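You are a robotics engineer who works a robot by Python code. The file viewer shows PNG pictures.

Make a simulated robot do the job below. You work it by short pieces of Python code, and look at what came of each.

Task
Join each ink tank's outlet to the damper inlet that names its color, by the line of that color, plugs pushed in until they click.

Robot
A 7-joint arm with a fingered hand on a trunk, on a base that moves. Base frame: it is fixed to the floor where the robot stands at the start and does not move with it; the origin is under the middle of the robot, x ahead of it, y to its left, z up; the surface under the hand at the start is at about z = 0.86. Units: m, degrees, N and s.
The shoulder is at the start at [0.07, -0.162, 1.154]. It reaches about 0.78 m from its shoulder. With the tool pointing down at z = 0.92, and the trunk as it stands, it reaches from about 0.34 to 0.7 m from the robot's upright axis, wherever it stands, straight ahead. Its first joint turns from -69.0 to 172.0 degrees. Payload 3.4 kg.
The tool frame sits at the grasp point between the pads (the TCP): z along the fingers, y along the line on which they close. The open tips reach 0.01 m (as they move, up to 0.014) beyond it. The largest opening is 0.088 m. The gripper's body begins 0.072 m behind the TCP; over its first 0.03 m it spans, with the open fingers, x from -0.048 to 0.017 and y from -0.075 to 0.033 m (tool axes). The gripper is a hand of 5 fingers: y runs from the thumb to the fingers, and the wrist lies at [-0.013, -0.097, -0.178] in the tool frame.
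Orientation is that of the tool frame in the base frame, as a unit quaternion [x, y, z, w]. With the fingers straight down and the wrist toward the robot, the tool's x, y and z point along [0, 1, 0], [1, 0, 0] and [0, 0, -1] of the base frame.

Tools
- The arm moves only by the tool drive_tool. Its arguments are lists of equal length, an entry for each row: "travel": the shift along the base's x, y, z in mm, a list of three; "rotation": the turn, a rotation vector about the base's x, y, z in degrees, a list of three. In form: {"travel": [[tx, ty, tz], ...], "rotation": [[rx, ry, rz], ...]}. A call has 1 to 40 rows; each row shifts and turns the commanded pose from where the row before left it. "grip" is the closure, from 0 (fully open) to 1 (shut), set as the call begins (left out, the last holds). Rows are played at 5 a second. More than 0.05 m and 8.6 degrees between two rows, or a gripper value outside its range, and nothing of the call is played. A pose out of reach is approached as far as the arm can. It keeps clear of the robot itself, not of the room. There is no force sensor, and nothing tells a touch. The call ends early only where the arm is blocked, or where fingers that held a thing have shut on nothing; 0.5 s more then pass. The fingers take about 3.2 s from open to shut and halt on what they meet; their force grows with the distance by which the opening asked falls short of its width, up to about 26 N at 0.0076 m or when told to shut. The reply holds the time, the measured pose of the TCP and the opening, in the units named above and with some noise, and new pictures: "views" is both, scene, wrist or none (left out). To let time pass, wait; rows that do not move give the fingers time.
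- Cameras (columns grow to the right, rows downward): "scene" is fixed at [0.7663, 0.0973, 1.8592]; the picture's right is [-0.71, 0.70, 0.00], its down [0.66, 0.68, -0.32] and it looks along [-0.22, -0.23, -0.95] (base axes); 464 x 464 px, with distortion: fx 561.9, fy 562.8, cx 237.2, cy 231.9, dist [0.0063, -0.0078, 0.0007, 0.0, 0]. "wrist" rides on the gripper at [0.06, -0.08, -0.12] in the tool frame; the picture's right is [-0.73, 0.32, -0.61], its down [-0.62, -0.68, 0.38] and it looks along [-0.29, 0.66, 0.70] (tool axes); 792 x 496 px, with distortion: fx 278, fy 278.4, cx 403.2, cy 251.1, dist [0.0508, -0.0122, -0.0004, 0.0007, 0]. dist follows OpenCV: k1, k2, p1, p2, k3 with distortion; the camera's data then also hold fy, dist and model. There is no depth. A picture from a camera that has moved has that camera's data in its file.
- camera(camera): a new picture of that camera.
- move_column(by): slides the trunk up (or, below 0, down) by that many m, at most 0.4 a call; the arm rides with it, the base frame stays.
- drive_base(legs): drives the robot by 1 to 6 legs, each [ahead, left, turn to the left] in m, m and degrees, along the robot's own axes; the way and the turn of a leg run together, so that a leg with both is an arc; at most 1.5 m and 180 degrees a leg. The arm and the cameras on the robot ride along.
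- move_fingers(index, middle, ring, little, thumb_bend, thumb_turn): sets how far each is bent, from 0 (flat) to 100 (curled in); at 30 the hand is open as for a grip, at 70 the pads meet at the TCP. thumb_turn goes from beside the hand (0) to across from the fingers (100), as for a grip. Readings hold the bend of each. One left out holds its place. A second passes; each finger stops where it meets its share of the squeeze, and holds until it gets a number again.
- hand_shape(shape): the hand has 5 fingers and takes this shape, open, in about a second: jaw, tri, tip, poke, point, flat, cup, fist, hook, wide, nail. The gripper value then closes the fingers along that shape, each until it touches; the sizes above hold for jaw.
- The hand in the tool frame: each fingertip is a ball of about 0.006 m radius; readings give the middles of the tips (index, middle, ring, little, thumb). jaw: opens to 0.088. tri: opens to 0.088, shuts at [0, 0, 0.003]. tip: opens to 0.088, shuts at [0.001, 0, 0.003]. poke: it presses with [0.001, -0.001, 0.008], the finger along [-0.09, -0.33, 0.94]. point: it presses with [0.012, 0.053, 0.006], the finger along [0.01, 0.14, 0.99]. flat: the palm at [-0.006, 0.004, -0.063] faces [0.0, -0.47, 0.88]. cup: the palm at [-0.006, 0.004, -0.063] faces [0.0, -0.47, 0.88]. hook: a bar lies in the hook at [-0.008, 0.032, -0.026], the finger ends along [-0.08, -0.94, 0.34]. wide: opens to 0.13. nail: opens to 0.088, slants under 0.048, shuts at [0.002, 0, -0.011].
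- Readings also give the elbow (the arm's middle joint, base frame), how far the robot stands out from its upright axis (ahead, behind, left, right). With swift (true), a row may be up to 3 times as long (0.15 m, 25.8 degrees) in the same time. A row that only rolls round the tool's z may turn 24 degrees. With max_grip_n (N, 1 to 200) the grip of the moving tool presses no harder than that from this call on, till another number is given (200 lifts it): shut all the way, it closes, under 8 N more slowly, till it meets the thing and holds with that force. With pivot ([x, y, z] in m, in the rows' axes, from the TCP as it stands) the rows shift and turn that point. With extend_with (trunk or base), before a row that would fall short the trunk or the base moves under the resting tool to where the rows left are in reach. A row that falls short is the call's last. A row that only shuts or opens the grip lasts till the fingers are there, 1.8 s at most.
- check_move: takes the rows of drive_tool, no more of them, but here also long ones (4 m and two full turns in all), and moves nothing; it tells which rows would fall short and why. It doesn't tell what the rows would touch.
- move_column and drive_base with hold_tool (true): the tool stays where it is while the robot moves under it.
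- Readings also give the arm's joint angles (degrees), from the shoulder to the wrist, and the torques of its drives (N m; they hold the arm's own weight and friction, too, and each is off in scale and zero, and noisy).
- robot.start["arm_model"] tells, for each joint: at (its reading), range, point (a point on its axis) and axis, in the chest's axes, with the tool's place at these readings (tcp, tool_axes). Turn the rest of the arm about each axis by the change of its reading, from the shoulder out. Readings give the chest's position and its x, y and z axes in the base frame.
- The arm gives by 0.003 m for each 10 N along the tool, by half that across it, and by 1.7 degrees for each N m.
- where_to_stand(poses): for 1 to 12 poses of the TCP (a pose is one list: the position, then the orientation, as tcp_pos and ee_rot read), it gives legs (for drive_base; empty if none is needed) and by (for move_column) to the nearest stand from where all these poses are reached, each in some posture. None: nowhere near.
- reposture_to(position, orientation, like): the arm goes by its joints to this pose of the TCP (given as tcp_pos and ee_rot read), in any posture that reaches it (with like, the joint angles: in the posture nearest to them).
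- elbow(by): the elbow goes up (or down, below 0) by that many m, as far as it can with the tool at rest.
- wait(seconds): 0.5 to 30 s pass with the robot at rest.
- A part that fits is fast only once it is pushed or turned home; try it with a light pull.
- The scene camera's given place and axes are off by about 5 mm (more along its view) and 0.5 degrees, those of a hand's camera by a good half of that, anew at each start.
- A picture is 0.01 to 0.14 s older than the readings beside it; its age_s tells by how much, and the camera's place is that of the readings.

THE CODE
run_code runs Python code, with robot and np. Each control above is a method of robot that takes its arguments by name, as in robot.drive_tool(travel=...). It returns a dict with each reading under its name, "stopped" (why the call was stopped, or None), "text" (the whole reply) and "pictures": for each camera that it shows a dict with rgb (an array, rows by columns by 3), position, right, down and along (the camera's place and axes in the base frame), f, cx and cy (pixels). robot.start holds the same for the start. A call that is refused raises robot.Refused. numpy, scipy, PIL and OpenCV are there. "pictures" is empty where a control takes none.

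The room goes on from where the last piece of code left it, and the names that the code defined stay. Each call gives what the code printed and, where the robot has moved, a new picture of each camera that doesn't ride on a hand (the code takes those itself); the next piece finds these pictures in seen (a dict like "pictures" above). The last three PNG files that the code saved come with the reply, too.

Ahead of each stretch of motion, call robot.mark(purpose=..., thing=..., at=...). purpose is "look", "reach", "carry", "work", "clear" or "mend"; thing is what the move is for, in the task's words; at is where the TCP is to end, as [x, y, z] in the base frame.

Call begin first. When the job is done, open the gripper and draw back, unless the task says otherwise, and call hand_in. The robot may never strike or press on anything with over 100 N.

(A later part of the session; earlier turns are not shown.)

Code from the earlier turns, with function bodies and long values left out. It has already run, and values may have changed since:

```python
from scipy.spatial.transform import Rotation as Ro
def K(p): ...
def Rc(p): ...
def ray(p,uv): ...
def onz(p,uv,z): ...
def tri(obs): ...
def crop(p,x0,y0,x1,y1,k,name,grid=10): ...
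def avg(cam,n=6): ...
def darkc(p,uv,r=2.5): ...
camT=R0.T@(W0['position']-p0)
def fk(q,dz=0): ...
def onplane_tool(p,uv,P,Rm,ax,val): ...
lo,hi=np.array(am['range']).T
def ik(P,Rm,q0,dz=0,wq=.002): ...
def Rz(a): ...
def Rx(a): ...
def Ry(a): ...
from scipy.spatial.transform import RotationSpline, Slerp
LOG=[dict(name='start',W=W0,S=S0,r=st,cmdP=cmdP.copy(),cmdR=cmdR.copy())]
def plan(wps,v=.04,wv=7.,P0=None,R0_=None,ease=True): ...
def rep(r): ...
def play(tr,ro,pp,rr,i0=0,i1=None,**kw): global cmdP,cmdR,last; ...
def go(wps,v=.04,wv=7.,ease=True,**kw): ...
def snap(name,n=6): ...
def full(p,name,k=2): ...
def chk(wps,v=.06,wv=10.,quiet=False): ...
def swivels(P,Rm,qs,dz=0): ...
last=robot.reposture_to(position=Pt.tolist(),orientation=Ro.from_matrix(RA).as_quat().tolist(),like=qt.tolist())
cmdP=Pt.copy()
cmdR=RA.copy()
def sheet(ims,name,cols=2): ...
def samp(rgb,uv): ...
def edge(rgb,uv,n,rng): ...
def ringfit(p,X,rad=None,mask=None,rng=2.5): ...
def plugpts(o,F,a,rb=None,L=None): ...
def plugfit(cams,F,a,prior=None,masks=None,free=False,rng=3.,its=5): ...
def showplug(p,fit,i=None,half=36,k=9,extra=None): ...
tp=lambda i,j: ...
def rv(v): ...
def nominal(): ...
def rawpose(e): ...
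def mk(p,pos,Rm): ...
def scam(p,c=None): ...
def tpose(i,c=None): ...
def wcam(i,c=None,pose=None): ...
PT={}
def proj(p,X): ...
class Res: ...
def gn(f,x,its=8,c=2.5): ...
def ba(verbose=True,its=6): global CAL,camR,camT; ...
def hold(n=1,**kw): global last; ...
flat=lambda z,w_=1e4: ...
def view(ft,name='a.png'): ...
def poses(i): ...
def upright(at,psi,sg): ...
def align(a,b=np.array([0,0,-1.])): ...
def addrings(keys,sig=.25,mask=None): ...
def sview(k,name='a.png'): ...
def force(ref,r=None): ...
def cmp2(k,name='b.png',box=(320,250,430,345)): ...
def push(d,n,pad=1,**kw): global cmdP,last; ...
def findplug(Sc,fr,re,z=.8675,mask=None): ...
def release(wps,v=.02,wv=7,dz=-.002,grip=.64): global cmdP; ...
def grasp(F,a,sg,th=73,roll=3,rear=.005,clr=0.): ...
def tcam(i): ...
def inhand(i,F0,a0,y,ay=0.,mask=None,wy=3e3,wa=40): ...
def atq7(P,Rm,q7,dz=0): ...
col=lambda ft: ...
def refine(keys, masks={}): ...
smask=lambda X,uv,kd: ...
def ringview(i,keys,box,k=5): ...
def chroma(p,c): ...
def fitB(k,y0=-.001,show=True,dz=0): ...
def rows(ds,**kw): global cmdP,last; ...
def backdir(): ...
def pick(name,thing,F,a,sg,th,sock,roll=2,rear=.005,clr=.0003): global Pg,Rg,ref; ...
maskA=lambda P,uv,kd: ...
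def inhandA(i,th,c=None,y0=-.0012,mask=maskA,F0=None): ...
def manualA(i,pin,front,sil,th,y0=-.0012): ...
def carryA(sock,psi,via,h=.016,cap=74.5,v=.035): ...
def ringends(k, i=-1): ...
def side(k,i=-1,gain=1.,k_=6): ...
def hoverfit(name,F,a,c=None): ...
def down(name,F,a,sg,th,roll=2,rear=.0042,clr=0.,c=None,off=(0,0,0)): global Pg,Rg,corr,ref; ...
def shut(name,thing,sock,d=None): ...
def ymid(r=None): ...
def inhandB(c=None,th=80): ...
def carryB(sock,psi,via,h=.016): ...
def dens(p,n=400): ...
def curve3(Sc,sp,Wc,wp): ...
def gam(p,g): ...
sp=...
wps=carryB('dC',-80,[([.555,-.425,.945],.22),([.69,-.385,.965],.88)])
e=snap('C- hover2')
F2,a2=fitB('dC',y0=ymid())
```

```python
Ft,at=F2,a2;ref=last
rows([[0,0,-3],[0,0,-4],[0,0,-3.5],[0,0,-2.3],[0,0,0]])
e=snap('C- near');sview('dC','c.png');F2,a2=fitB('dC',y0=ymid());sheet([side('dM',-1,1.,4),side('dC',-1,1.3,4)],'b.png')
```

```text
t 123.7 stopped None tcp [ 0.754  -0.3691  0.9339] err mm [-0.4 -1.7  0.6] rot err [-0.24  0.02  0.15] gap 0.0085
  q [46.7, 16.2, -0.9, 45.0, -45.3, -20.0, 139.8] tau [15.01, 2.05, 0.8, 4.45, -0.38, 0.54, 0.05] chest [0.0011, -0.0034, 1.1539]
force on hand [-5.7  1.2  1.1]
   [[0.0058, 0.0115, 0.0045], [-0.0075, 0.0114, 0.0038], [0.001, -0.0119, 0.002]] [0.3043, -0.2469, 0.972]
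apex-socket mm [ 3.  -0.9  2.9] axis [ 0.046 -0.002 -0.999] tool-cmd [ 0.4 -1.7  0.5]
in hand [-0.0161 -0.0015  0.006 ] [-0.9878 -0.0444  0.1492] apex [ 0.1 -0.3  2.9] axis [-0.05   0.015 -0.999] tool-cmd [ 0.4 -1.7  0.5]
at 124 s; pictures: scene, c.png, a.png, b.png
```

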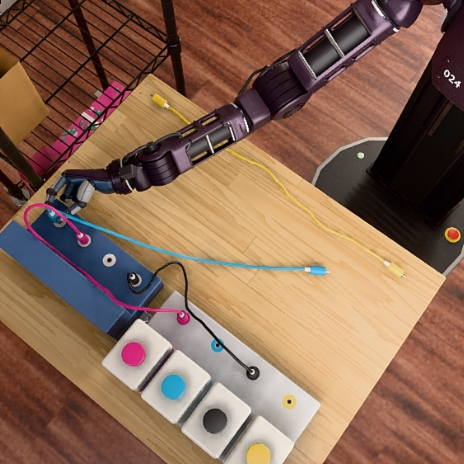

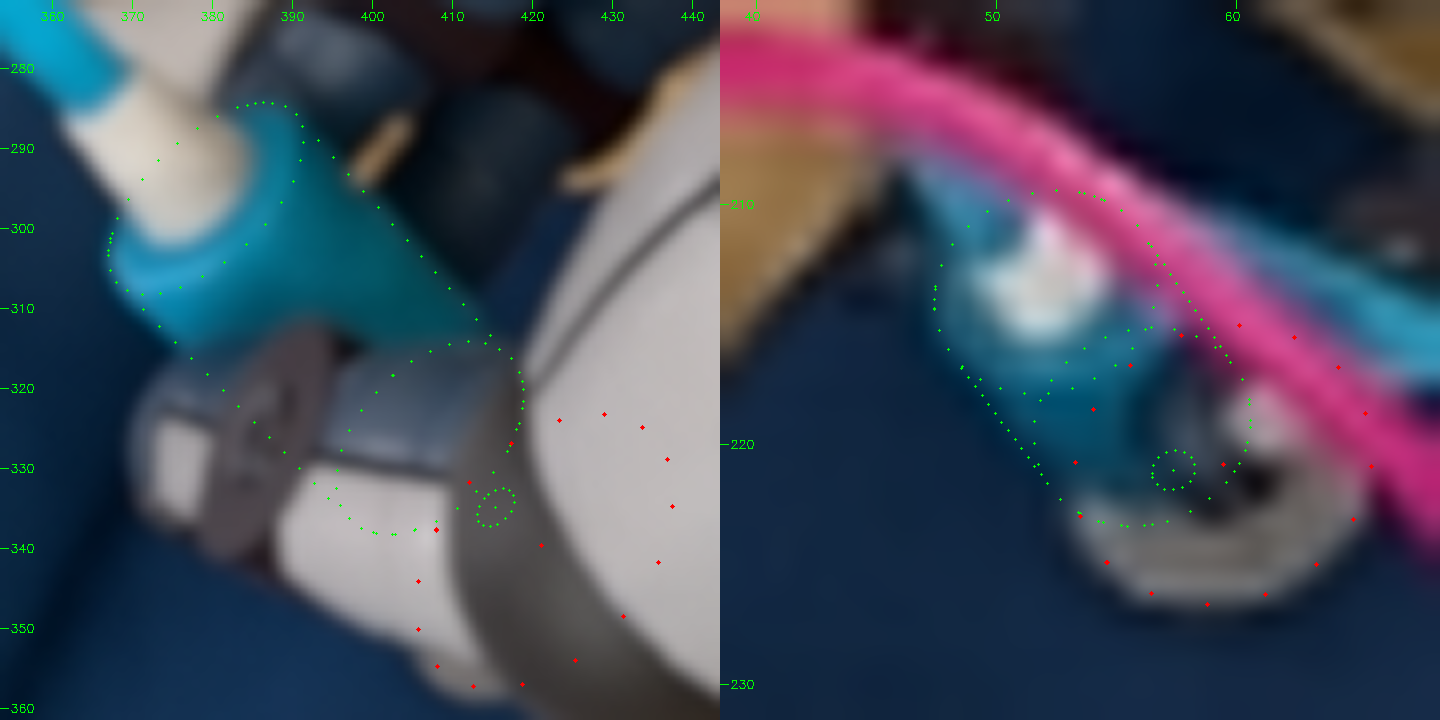

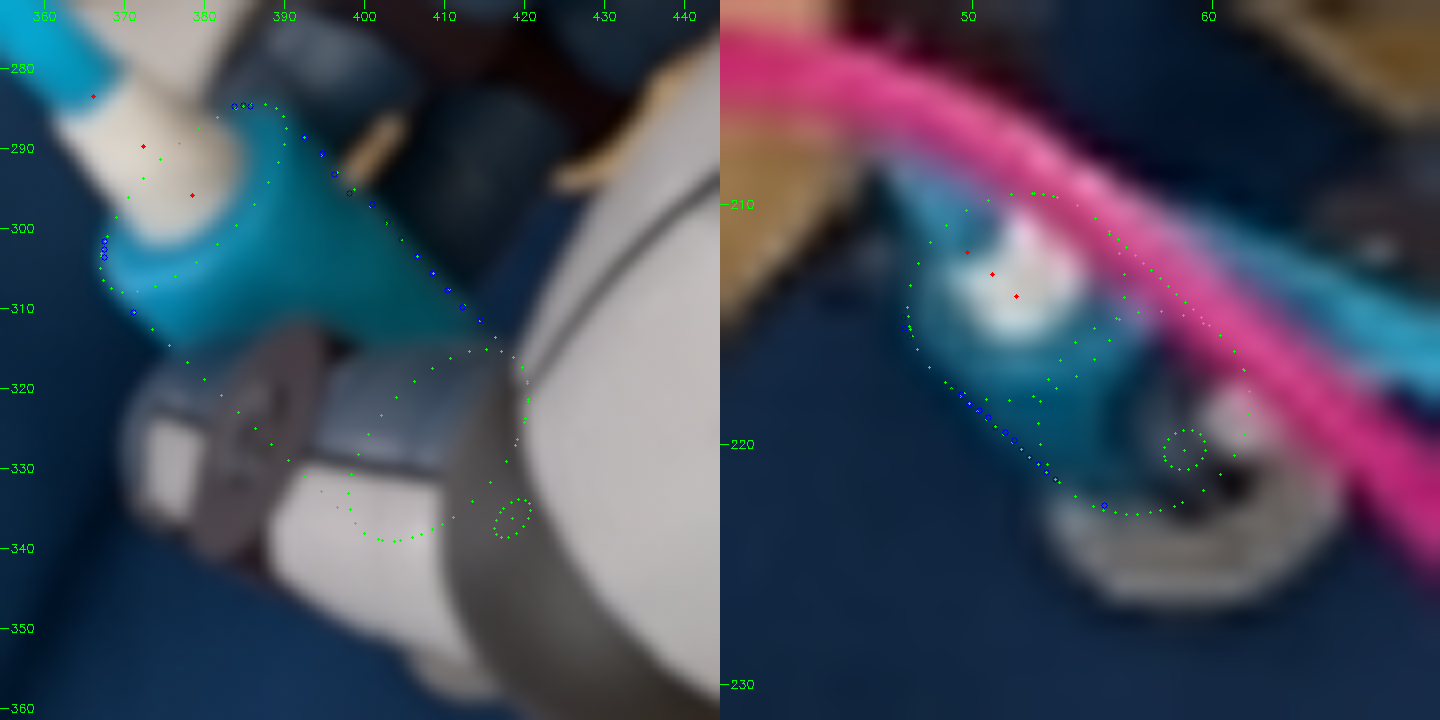

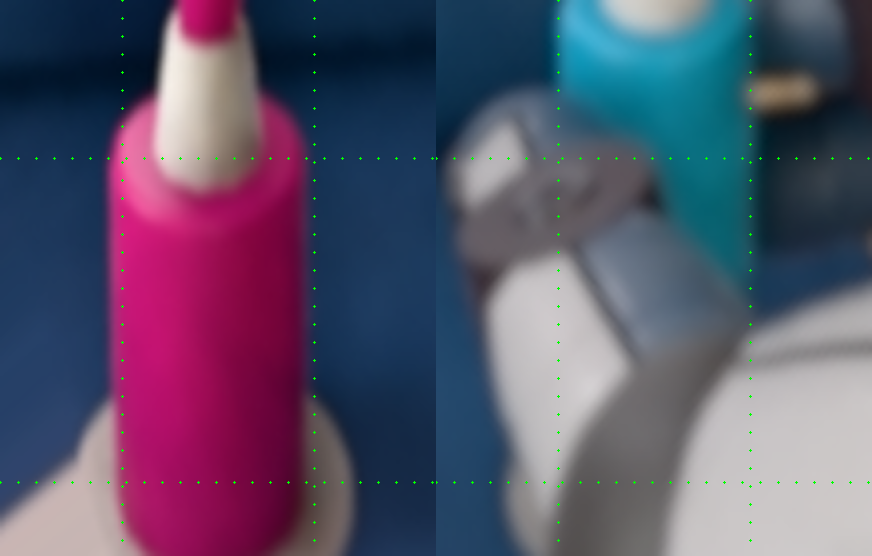

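```python
Ft=np.array([-.016,-.0011,.0067]);at=np.array([-.981,-.03,.19]);at/=np.linalg.norm(at)
robot.mark(purpose='work',thing='push cyan plug into the CYAN damper inlet',at=[.754,-.367,.92])
ref=last
rows([[-.3,.8,-1.5],[-.1,.5,-2],[0,.1,-2.5],[0,.1,-2.7],[0,0,0]])
e=snap('C- in');sview('dC','c.png');F2,a2=fitB('dC',y0=ymid(),dz=.001);sheet([side('dC',-2,1.3,4),side('dC',-1,1.3,4)],'b.png')
```

```text
t 125.1 stopped None tcp [ 0.7533 -0.3666  0.9285] err mm [-0.7 -0.7  3.9] rot err [-0.32 -0.08  0.07] gap 0.0084
  q [46.8, 15.2, 0.8, 43.3, -50.1, -18.4, 143.0] tau [10.11, 0.46, 0.42, 2.13, -0.15, 0.04, -0.12] chest [-0.0007, -0.002, 1.1535]
force on hand [ 7.5 -3.   4.7]
   [[0.0058, 0.0115, 0.0045], [-0.0075, 0.0114, 0.0038], [0.0002, -0.0124, 0.0025]] [0.307, -0.246, 0.9697]
apex-socket mm [-0.1  1.9 -3.1] axis [-0.004  0.007 -1.   ] tool-cmd [-0.6 -0.7  3.2]
in hand [-0.0158 -0.0012  0.0053] [-0.9916 -0.0366  0.1242] apex [-2.   1.7 -2.6] axis [-0.071  0.002 -0.997] tool-cmd [-0.6 -0.7  3.2]
at 125 s; pictures: scene, c.png, a.png, b.png
```

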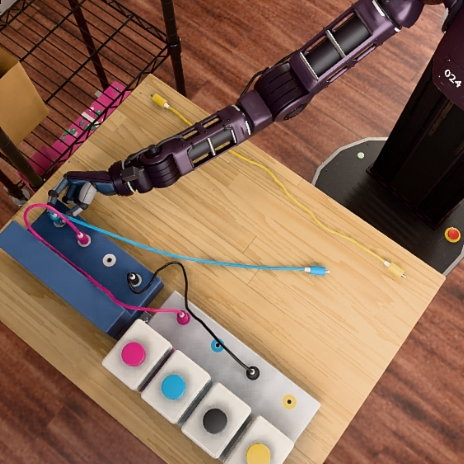

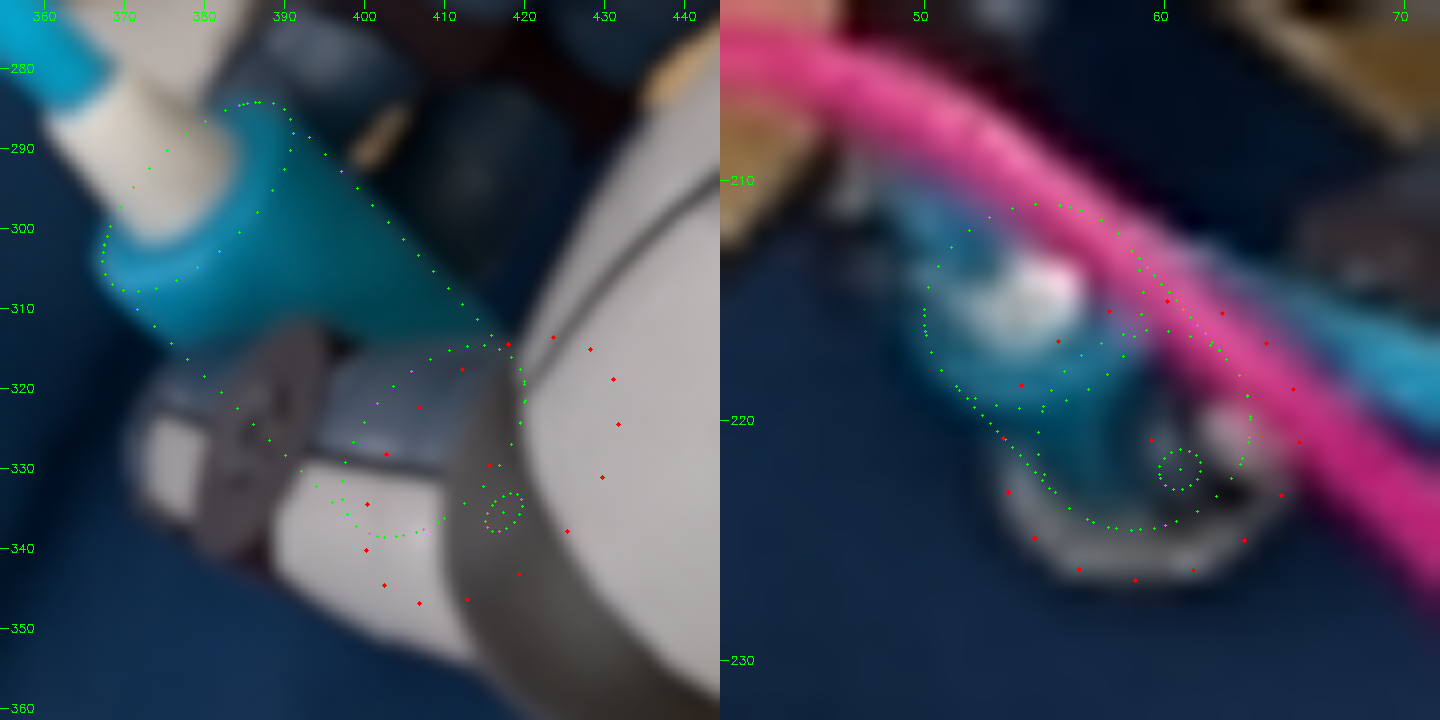

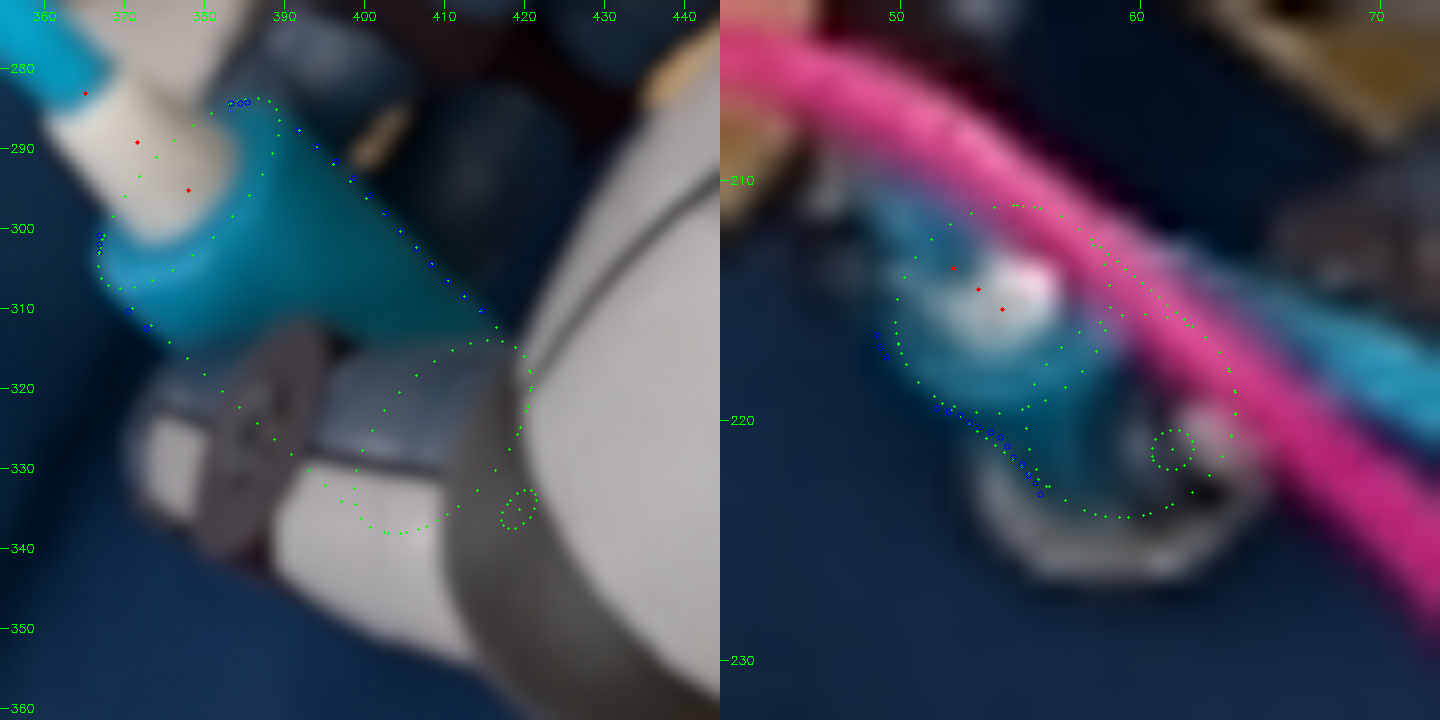

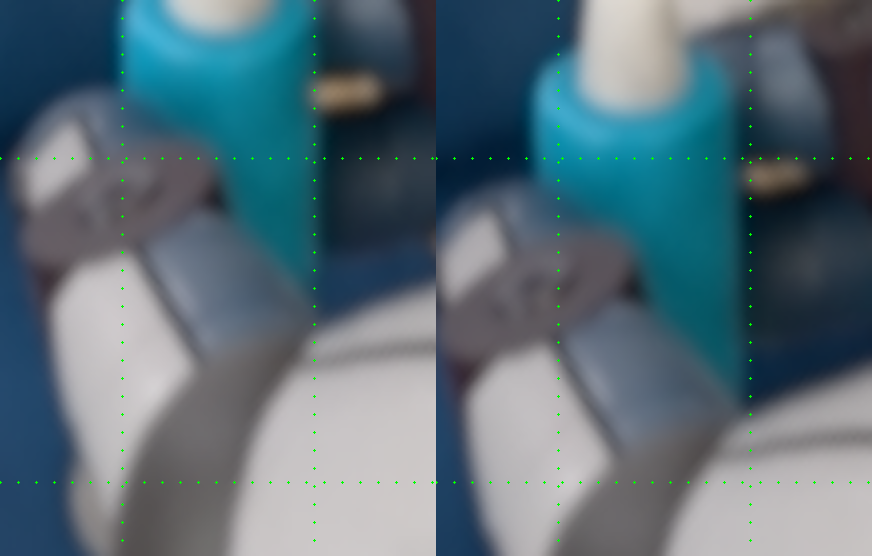

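```python
rows([[0,-.1,-2.1],[.1,0,-2.1]]+[[.22,.22,-2.1]]*5+[[0,0,0]],max_grip_n=22)
e=snap('C- p1');sview('dC','c.png');F2,a2=fitB('dC',y0=ymid(),dz=.004);sheet([side('dC',-2,1.3,4),side('dC',-1,1.3,4),side('dM',-1,1,4)],'b.png',3)
```

```text
t 126.8 stopped None tcp [ 0.753  -0.3672  0.9182] err mm [-2.2 -2.3  8.3] rot err [-0.61 -0.68 -0.05] gap 0.0084
  q [48.0, 13.8, 4.1, 38.5, -63.2, -15.2, 152.7] tau [4.57, -3.02, -0.23, -2.77, 0.14, 0.05, -0.34] chest [-0.0022, -0.001, 1.154]
force on hand [ 1.2 -3.9 15.2]
   [[0.0053, 0.0115, 0.0041], [-0.0075, 0.0114, 0.0038], [0.003, -0.0097, 0.0022]] [0.3136, -0.2368, 0.9764]
apex-socket mm [  0.6   1.1 -12.1] axis [ 0.005  0.003 -1.   ] tool-cmd [-1.3 -2.3  8.9]
in hand [-0.0128 -0.0013  0.0042] [-0.9894 -0.0803  0.1212] apex [-2.   1.4 -8.5] axis [-0.072  0.04  -0.997] tool-cmd [-1.3 -2.3  8.9]
at 127 s; pictures: scene, c.png, a.png, b.png
```

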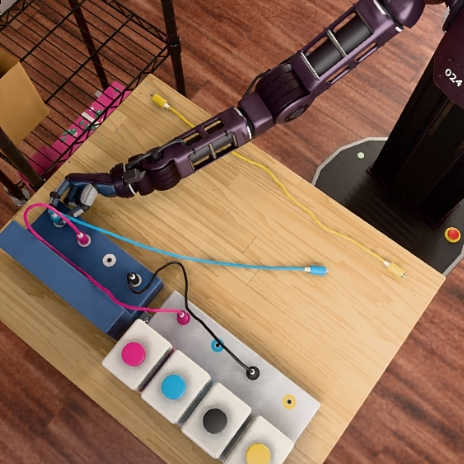

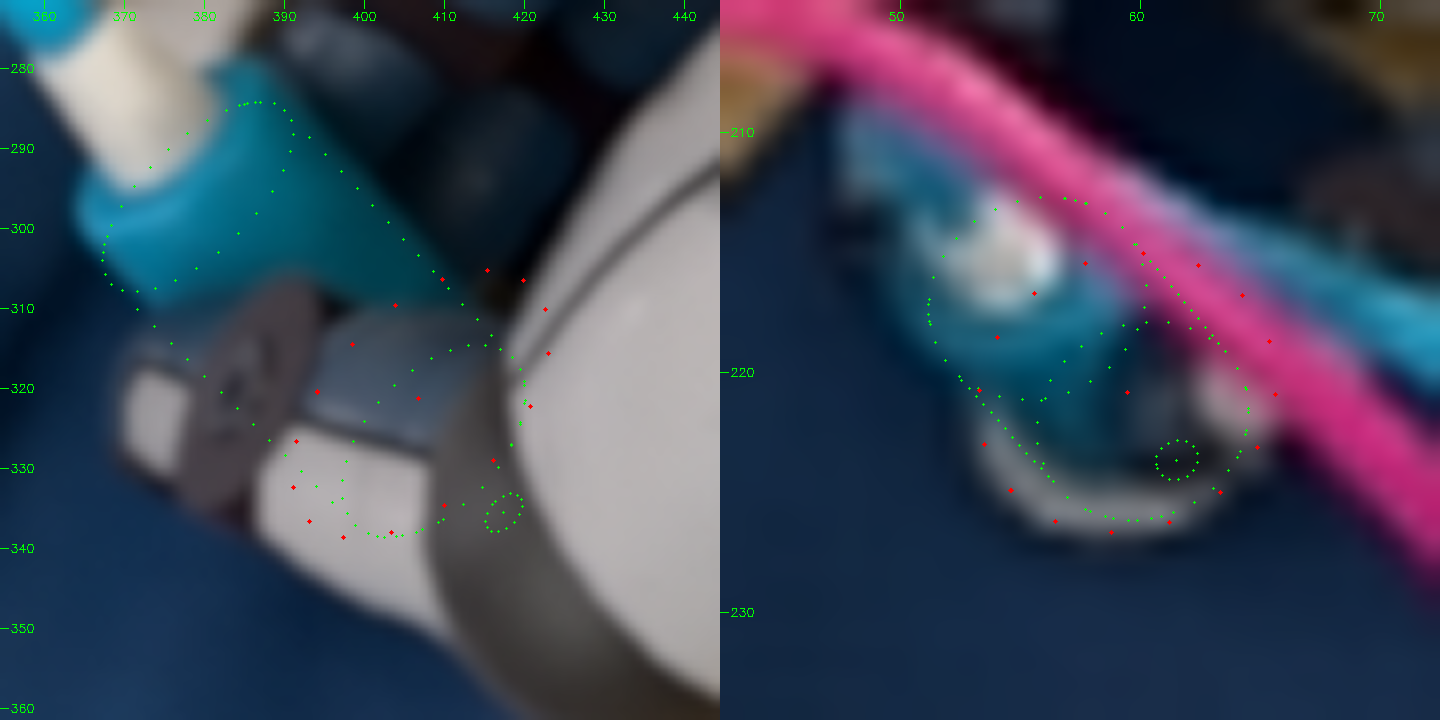

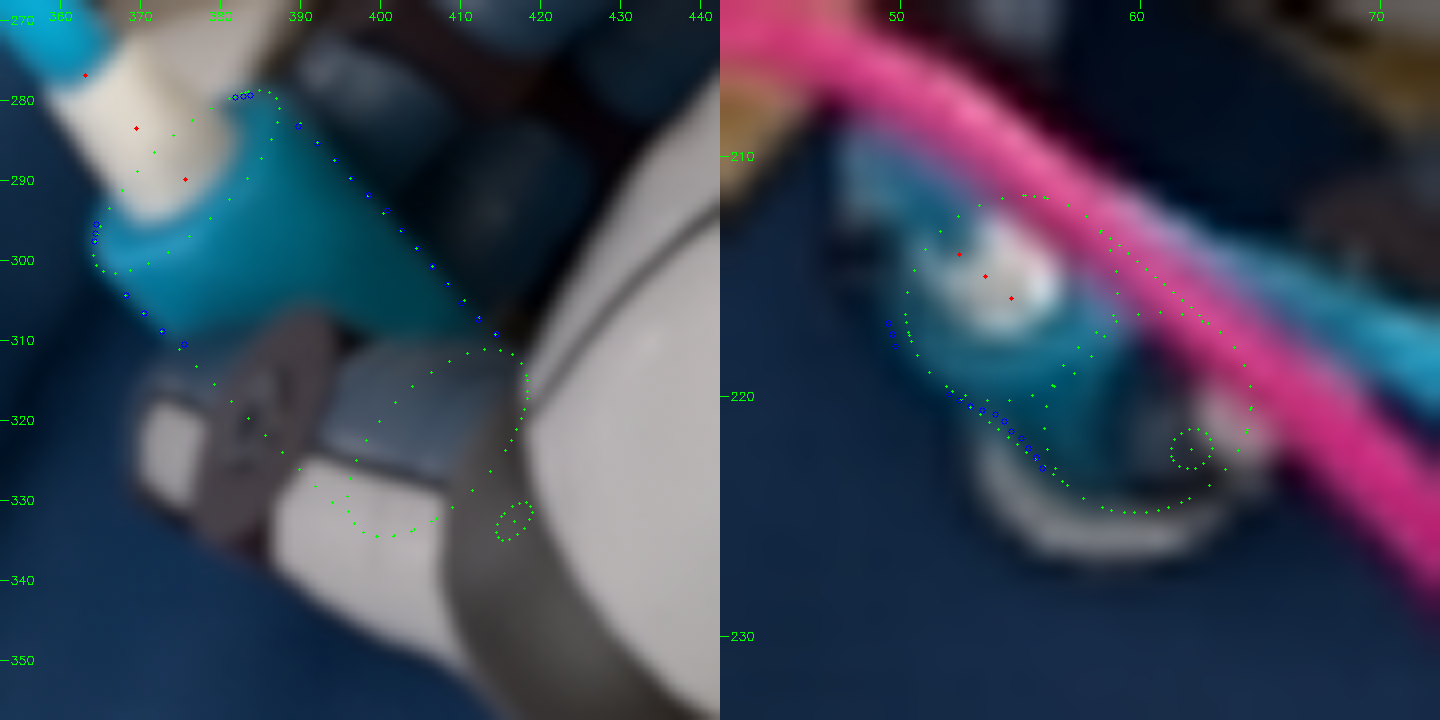

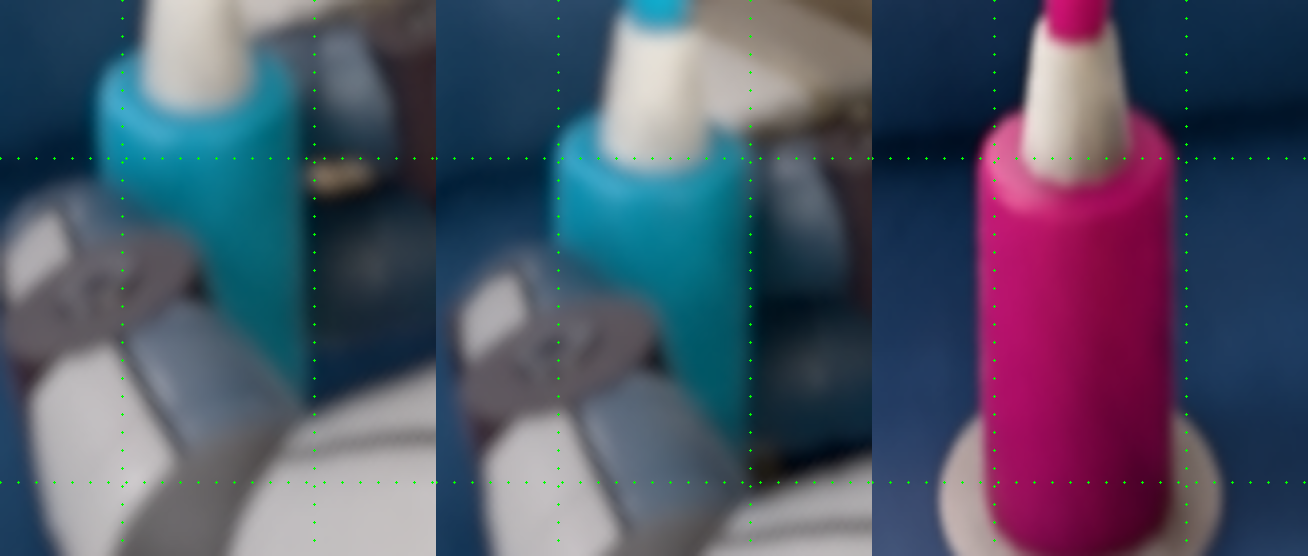

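```python
robot.mark(purpose='work',thing='light pull on the cyan plug in the CYAN inlet',at=[.754,-.367,.924])
rows([[-.3,-.4,3.1]]*5+[[0,0,0]],max_grip_n=20)
e=snap('C- pull');F2,a2=fitB('dC',y0=ymid(),dz=.001,show=False);sheet([side('dC',-2,1.3,4),side('dC',-1,1.3,4),side('dM',-1,1,4)],'b.png',3)
```

```text
t 128.1 stopped None tcp [ 0.7534 -0.3665  0.9245] err mm [-0.3  0.4 -0.9] rot err [ 0.03  0.53 -0.05] gap 0.0089
  q [46.7, 15.0, 1.4, 43.2, -49.3, -18.5, 141.7] tau [17.12, 4.11, 0.8, 6.87, -0.5, 0.82, 0.05] chest [0.0024, -0.0025, 1.1538]
force on hand [ 4.1 -0.2 -4.7]
   [[0.0057, 0.0094, 0.0041], [-0.0083, 0.0099, 0.0029], [-0.0015, -0.0129, 0.0017]] [0.3043, -0.2408, 0.9673]
in hand [-0.017  -0.0015  0.0046] [-0.9962 -0.0276  0.0829] apex [-3.   1.4 -7. ] axis [-0.12  -0.01  -0.993] tool-cmd [ 0.3 -0.  -1. ]
at 128 s; pictures: scene, b.png
```

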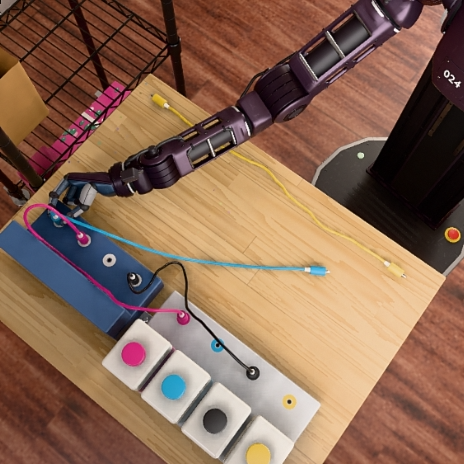

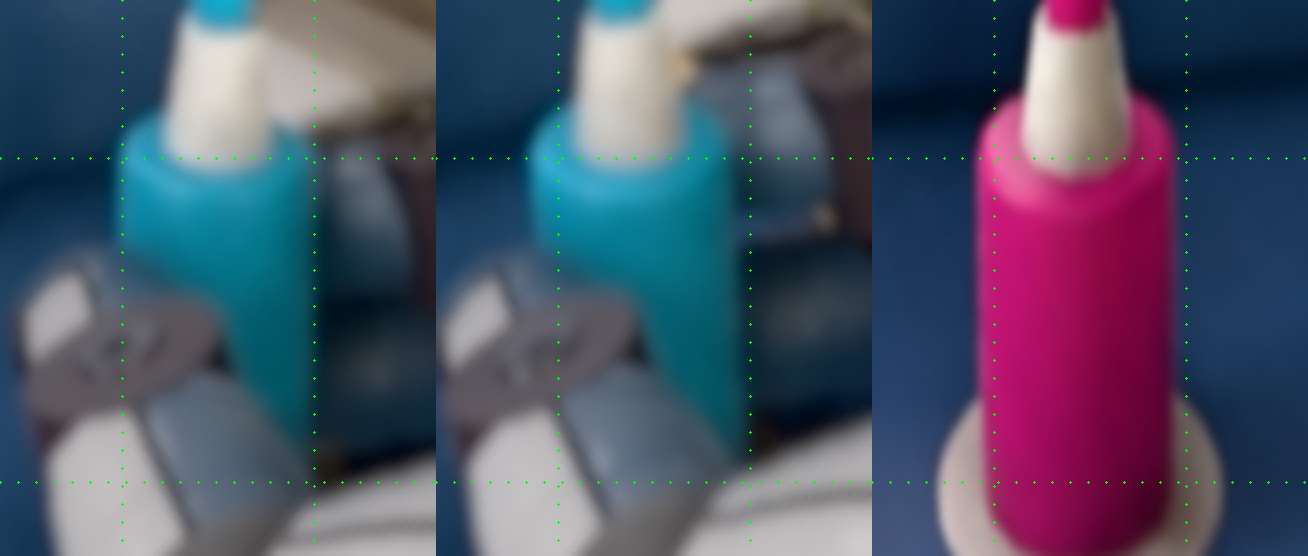

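```python
Sc=scam(e['S']);crop(e['S'],295,250,345,290,18,'b.png')
ft=findplug(Sc,(326,271),(311,269.5));F,a=ft['F'],ft['a'];sheet([showplug(Sc,ft,0,20,18)],'a.png',1)
Pg,Rg=grasp(F,a,1,th=76,roll=2,rear=.004);print(Pg,Pg+Rg@[-.013,-.097,-.178],Pg+Rg@camT)
for i in(33,34,36,37,38,39,40,41,42):print(LOG[i]['name'],LOG[i]['cmdP'],LOG[i]['r']['joint angles'],LOG[i]['r']['elbow'])
back=backdir();Rm=Slerp([0,1],Ro.from_matrix([cmdR,Rg]))([.12,.55,.93]).as_matrix()
w0=[(cmdP+back*.02+[0,0,.004],cmdR),(cmdP+back*.05+[0,0,.015],cmdR)]
wps=[([.63,-.345,.975],Rm[0]),([.54,-.17,.985],Rm[1]),([.492,-.02,.935],Rm[2]),(Pg+[0,0,.025],Rg)]
chk(w0+wps+[(Pg,Rg)]);print(lo,hi);swivels(Pg,Rg,np.array(LOG[34]['r']['joint angles']))
```

```text
[0.4695 0.033  0.8675] [-0.6347  0.7728 -0.    ] 0.21
[0.4806 0.0203 0.87  ] [ 0.4365 -0.0881  1.0361] [ 0.397  -0.0114  0.9983]
K+ hover [0.4861 0.1518 0.895 ] [83.6, 7.0, -101.1, 99.5, 40.1, -68.9, 103.4] [0.3773, -0.1731, 1.1141]
K+ at [0.4864 0.1546 0.8703] [80.6, 6.1, -102.2, 96.9, 37.0, -67.3, 103.6] [0.375, -0.1691, 1.096]
K+ lift [0.4864 0.1546 0.8943] [83.5, 6.3, -101.1, 98.5, 40.1, -68.5, 103.3] [0.3775, -0.1701, 1.1142]
K+ hover2 [0.6918 0.0708 0.9436] [86.3, 10.3, -117.5, 73.7, -17.0, -36.9, 45.4] [0.3782, -0.1908, 1.1176]
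K+ near [0.6939 0.0711 0.9316] [84.2, 9.6, -116.9, 71.0, -19.3, -35.9, 46.2] [0.3762, -0.1875, 1.1088]
K+ in1 [0.6944 0.0693 0.924 ] [83.1, 9.6, -116.4, 70.0, -20.7, -35.3, 46.8] [0.3757, -0.1889, 1.0994]
K+ in2 [0.6937 0.0686 0.9085] [80.9, 9.5, -115.6, 69.0, -23.4, -35.7, 47.4] [0.3724, -0.1823, 1.0946]
K+ in3 [0.6959 0.0697 0.9053] [80.5, 9.1, -115.4, 67.8, -23.9, -35.1, 47.6] [0.3762, -0.1858, 1.0912]
K+ pull [0.6927 0.0708 0.9235] [82.6, 9.9, -115.8, 70.7, -20.1, -35.7, 45.3] [0.3745, -0.1918, 1.0985]
15 every row is in reach
[ -66.  -23. -147.    2. -164.  -81. -172.] [170. 147. 147. 144. 164.  81. 172.]
    [ 40.  25. -45. 106.  51. -73.  18.] [ 0.2713 -0.2707  0.9454] OK
    [ 60.  35. -74. 106.  58. -54.  33.] [ 0.3064 -0.3157  1.0266] OK
    [  80.   36. -101.  106.   61.  -38.   47.] [ 0.3315 -0.3191  1.1025] OK
    [ 100.   28. -129.  106.   52.  -19.   72.] [ 0.3517 -0.2862  1.1856] OK
    [ 120.   -8. -173.  106.  -60.  -31.  219.] [ 0.3484 -0.1134  1.2822]
at 128 s; pictures: scene, b.png, a.png
```

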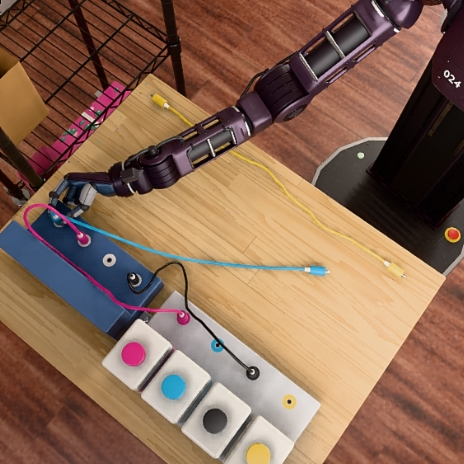

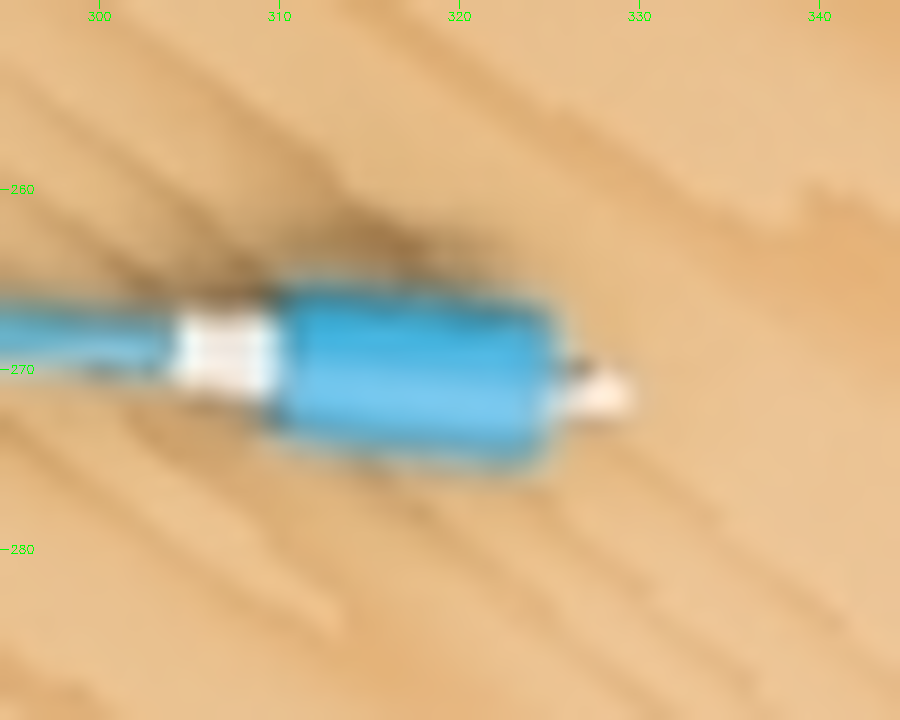

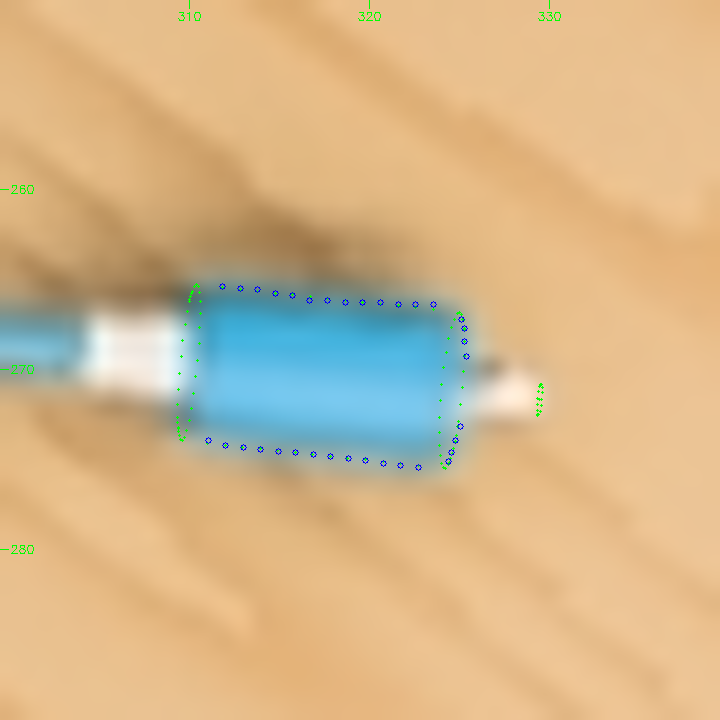

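```python
robot.mark(purpose='clear',thing='cyan plug in the CYAN inlet',at=w0[-1][0].tolist())
release(w0,dz=-.002)
e=snap('C- left');full(e['W'],'b.png');sheet([side('dC',-1,1.3,4),side('dM',-1,1,4)],'c.png')
ft=findplug(scam(e['S']),(326,271),(311,269.5))
if np.linalg.norm(ft['F']-F)<.003:
    robot.mark(purpose='reach',thing='cyan line, tank-end plug',at=Pg.tolist())
    go(wps,v=.045,wv=8,grip=.64);print(last['elbow'])
    ft=hoverfit('C+ hover',F,a,'C')
```

```text
t 130.3 stopped None tcp [ 0.7054 -0.3758  0.9411] err mm [ 1.  -0.4  0.7] rot err [-0.33  0.08  0.07] gap 0.0318
  q [34.0, 22.8, -4.7, 68.5, -27.5, -31.1, 130.7] tau [11.87, 3.57, 1.84, 4.07, -0.53, 0.69, 0.02] chest [0.0023, -0.0023, 1.1539]
[0.4696 0.0329 0.8675] [-0.6361  0.7716 -0.    ] 0.22
t 134.6 stopped None tcp [0.4786 0.0183 0.8989] err mm [-2.  -2.   3.9] rot err [-0.32  0.04  0.09] gap 0.0318
  q [63.8, 35.6, -73.4, 108.2, 60.9, -57.2, 35.4] tau [11.57, 0.95, 4.08, 1.54, -0.23, 0.67, 0.03] chest [0.0022, -0.0018, 1.1543]
[0.3147, -0.3184, 1.0425]
[0.4695 0.0328 0.8677] [-0.6268  0.7792 -0.0002]
C+ hover read-cmd [-2.  -2.   3.9] cam-cmd [-3.1 -1.1  3.5] fk-cmd [-0.8 -0.5  3.8] rot [-0.32  0.04  0.09] [-0.24  0.19  0.13] [-0.44  0.08  0.11]
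at 135 s; pictures: scene, b.png, c.png, a.png
```

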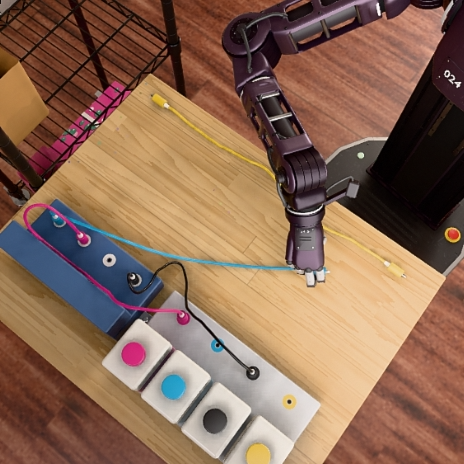

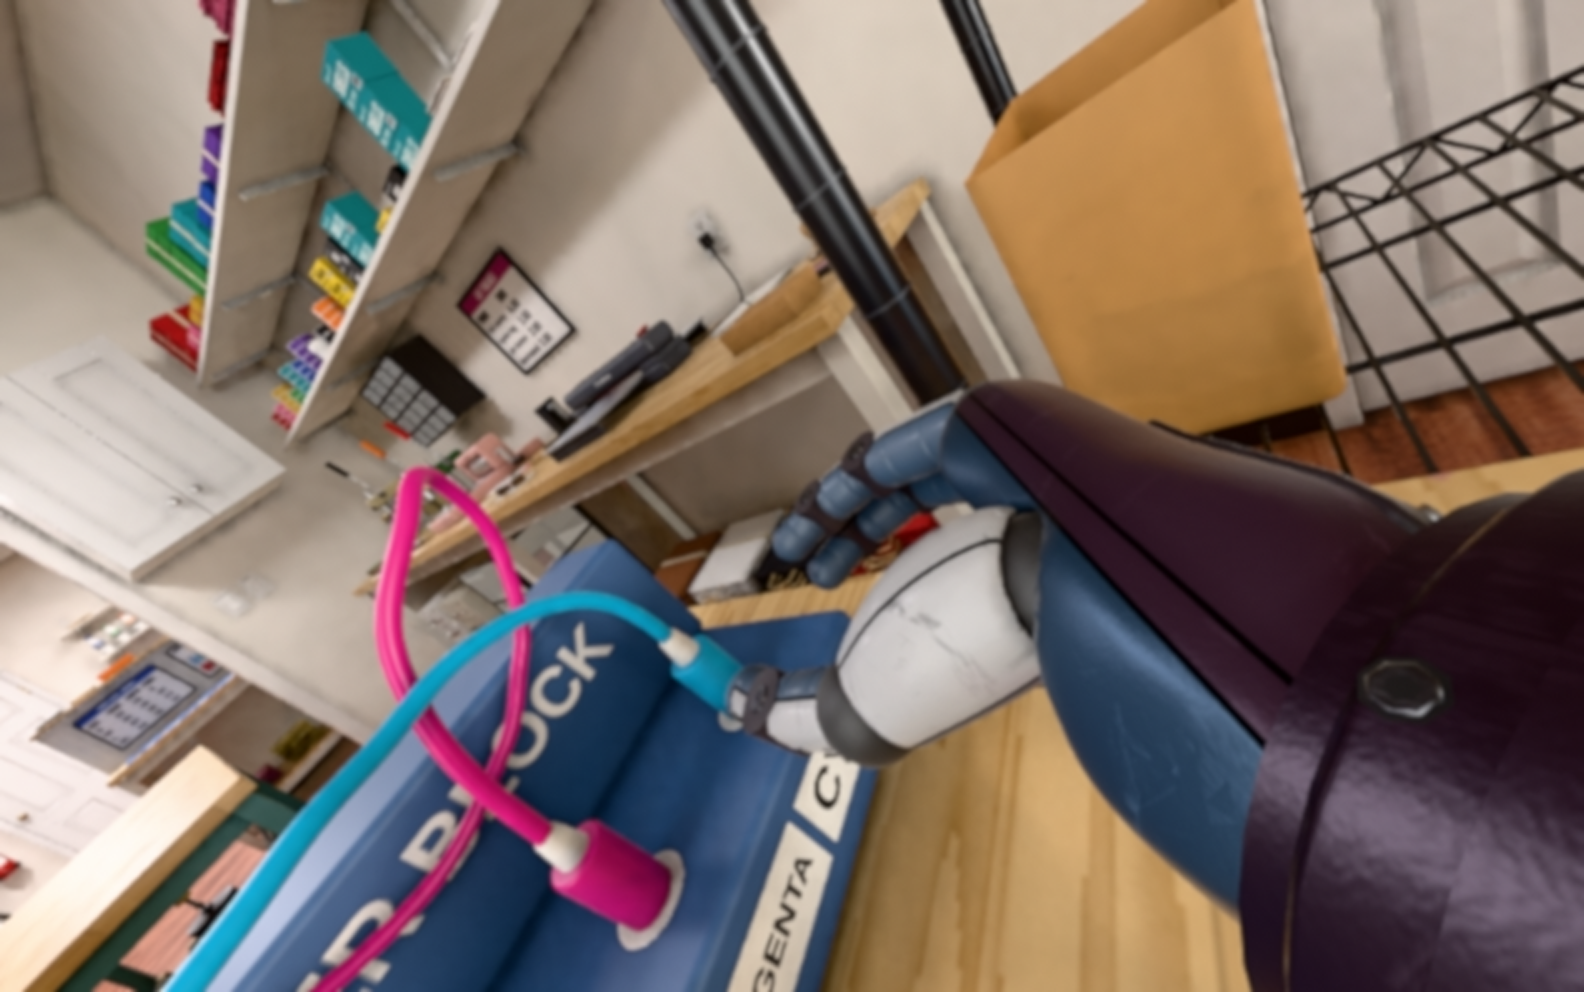

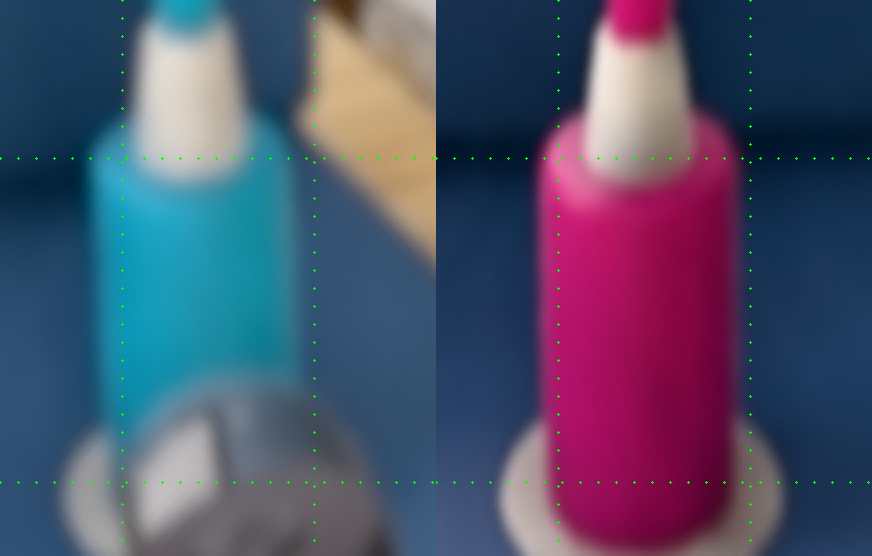

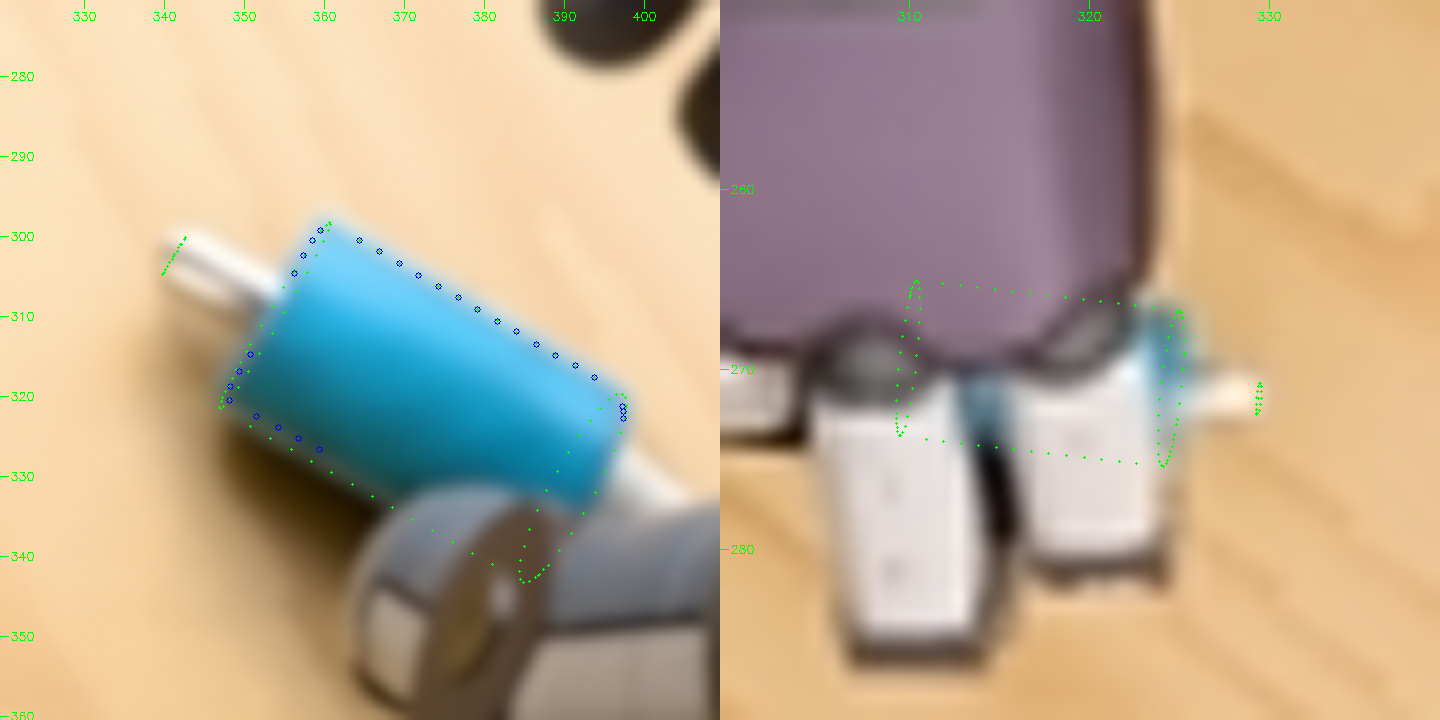

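```python
F=ft['F'];a=np.array([-.631,.776,0]);a/=np.linalg.norm(a)
down('C+',F,a,1,76,rear=.004,clr=-.0003,c='C',off=np.array([.0015,.001,-.0018]))
sheet([crop(LOG[i]['W'],330,250,450,370,6,None) for i in(34,-1)],'b.png');print(tpose(34)[0],tpose(35)[0])
```

```text
t 136.0 stopped None tcp [0.4837 0.019  0.8717] err mm [ 1.6 -2.   3.8] rot err [-0.11 -0.06  0.45] gap 0.0251
  q [60.9, 34.9, -74.3, 105.3, 58.8, -54.0, 33.5] tau [9.94, 1.29, 3.35, 1.34, -0.06, 0.25, -0.01] chest [0.0019, -0.0019, 1.1544]
force on hand [1.4 1.  1.6]
C+ at read-cmd [ 1.6 -2.   3.8] cam-cmd [ 1.4 -3.3  2.5] fk-cmd [ 1.7 -0.9  4.4] rot [-0.11 -0.06  0.45] [-0.1  -0.14  0.27] [-0.25 -0.09  0.37]
plug [0.4707 0.0321 0.868 ] [-0.6448  0.7644 -0.0002] corr mm [-1.7998  0.9684  0.    ] along 1.8868287332221019 tcp z 0.871072607431232
[0.4869 0.1556 0.8711] [0.487  0.1555 0.8708]
at 136 s; pictures: scene, a.png, b.png
```

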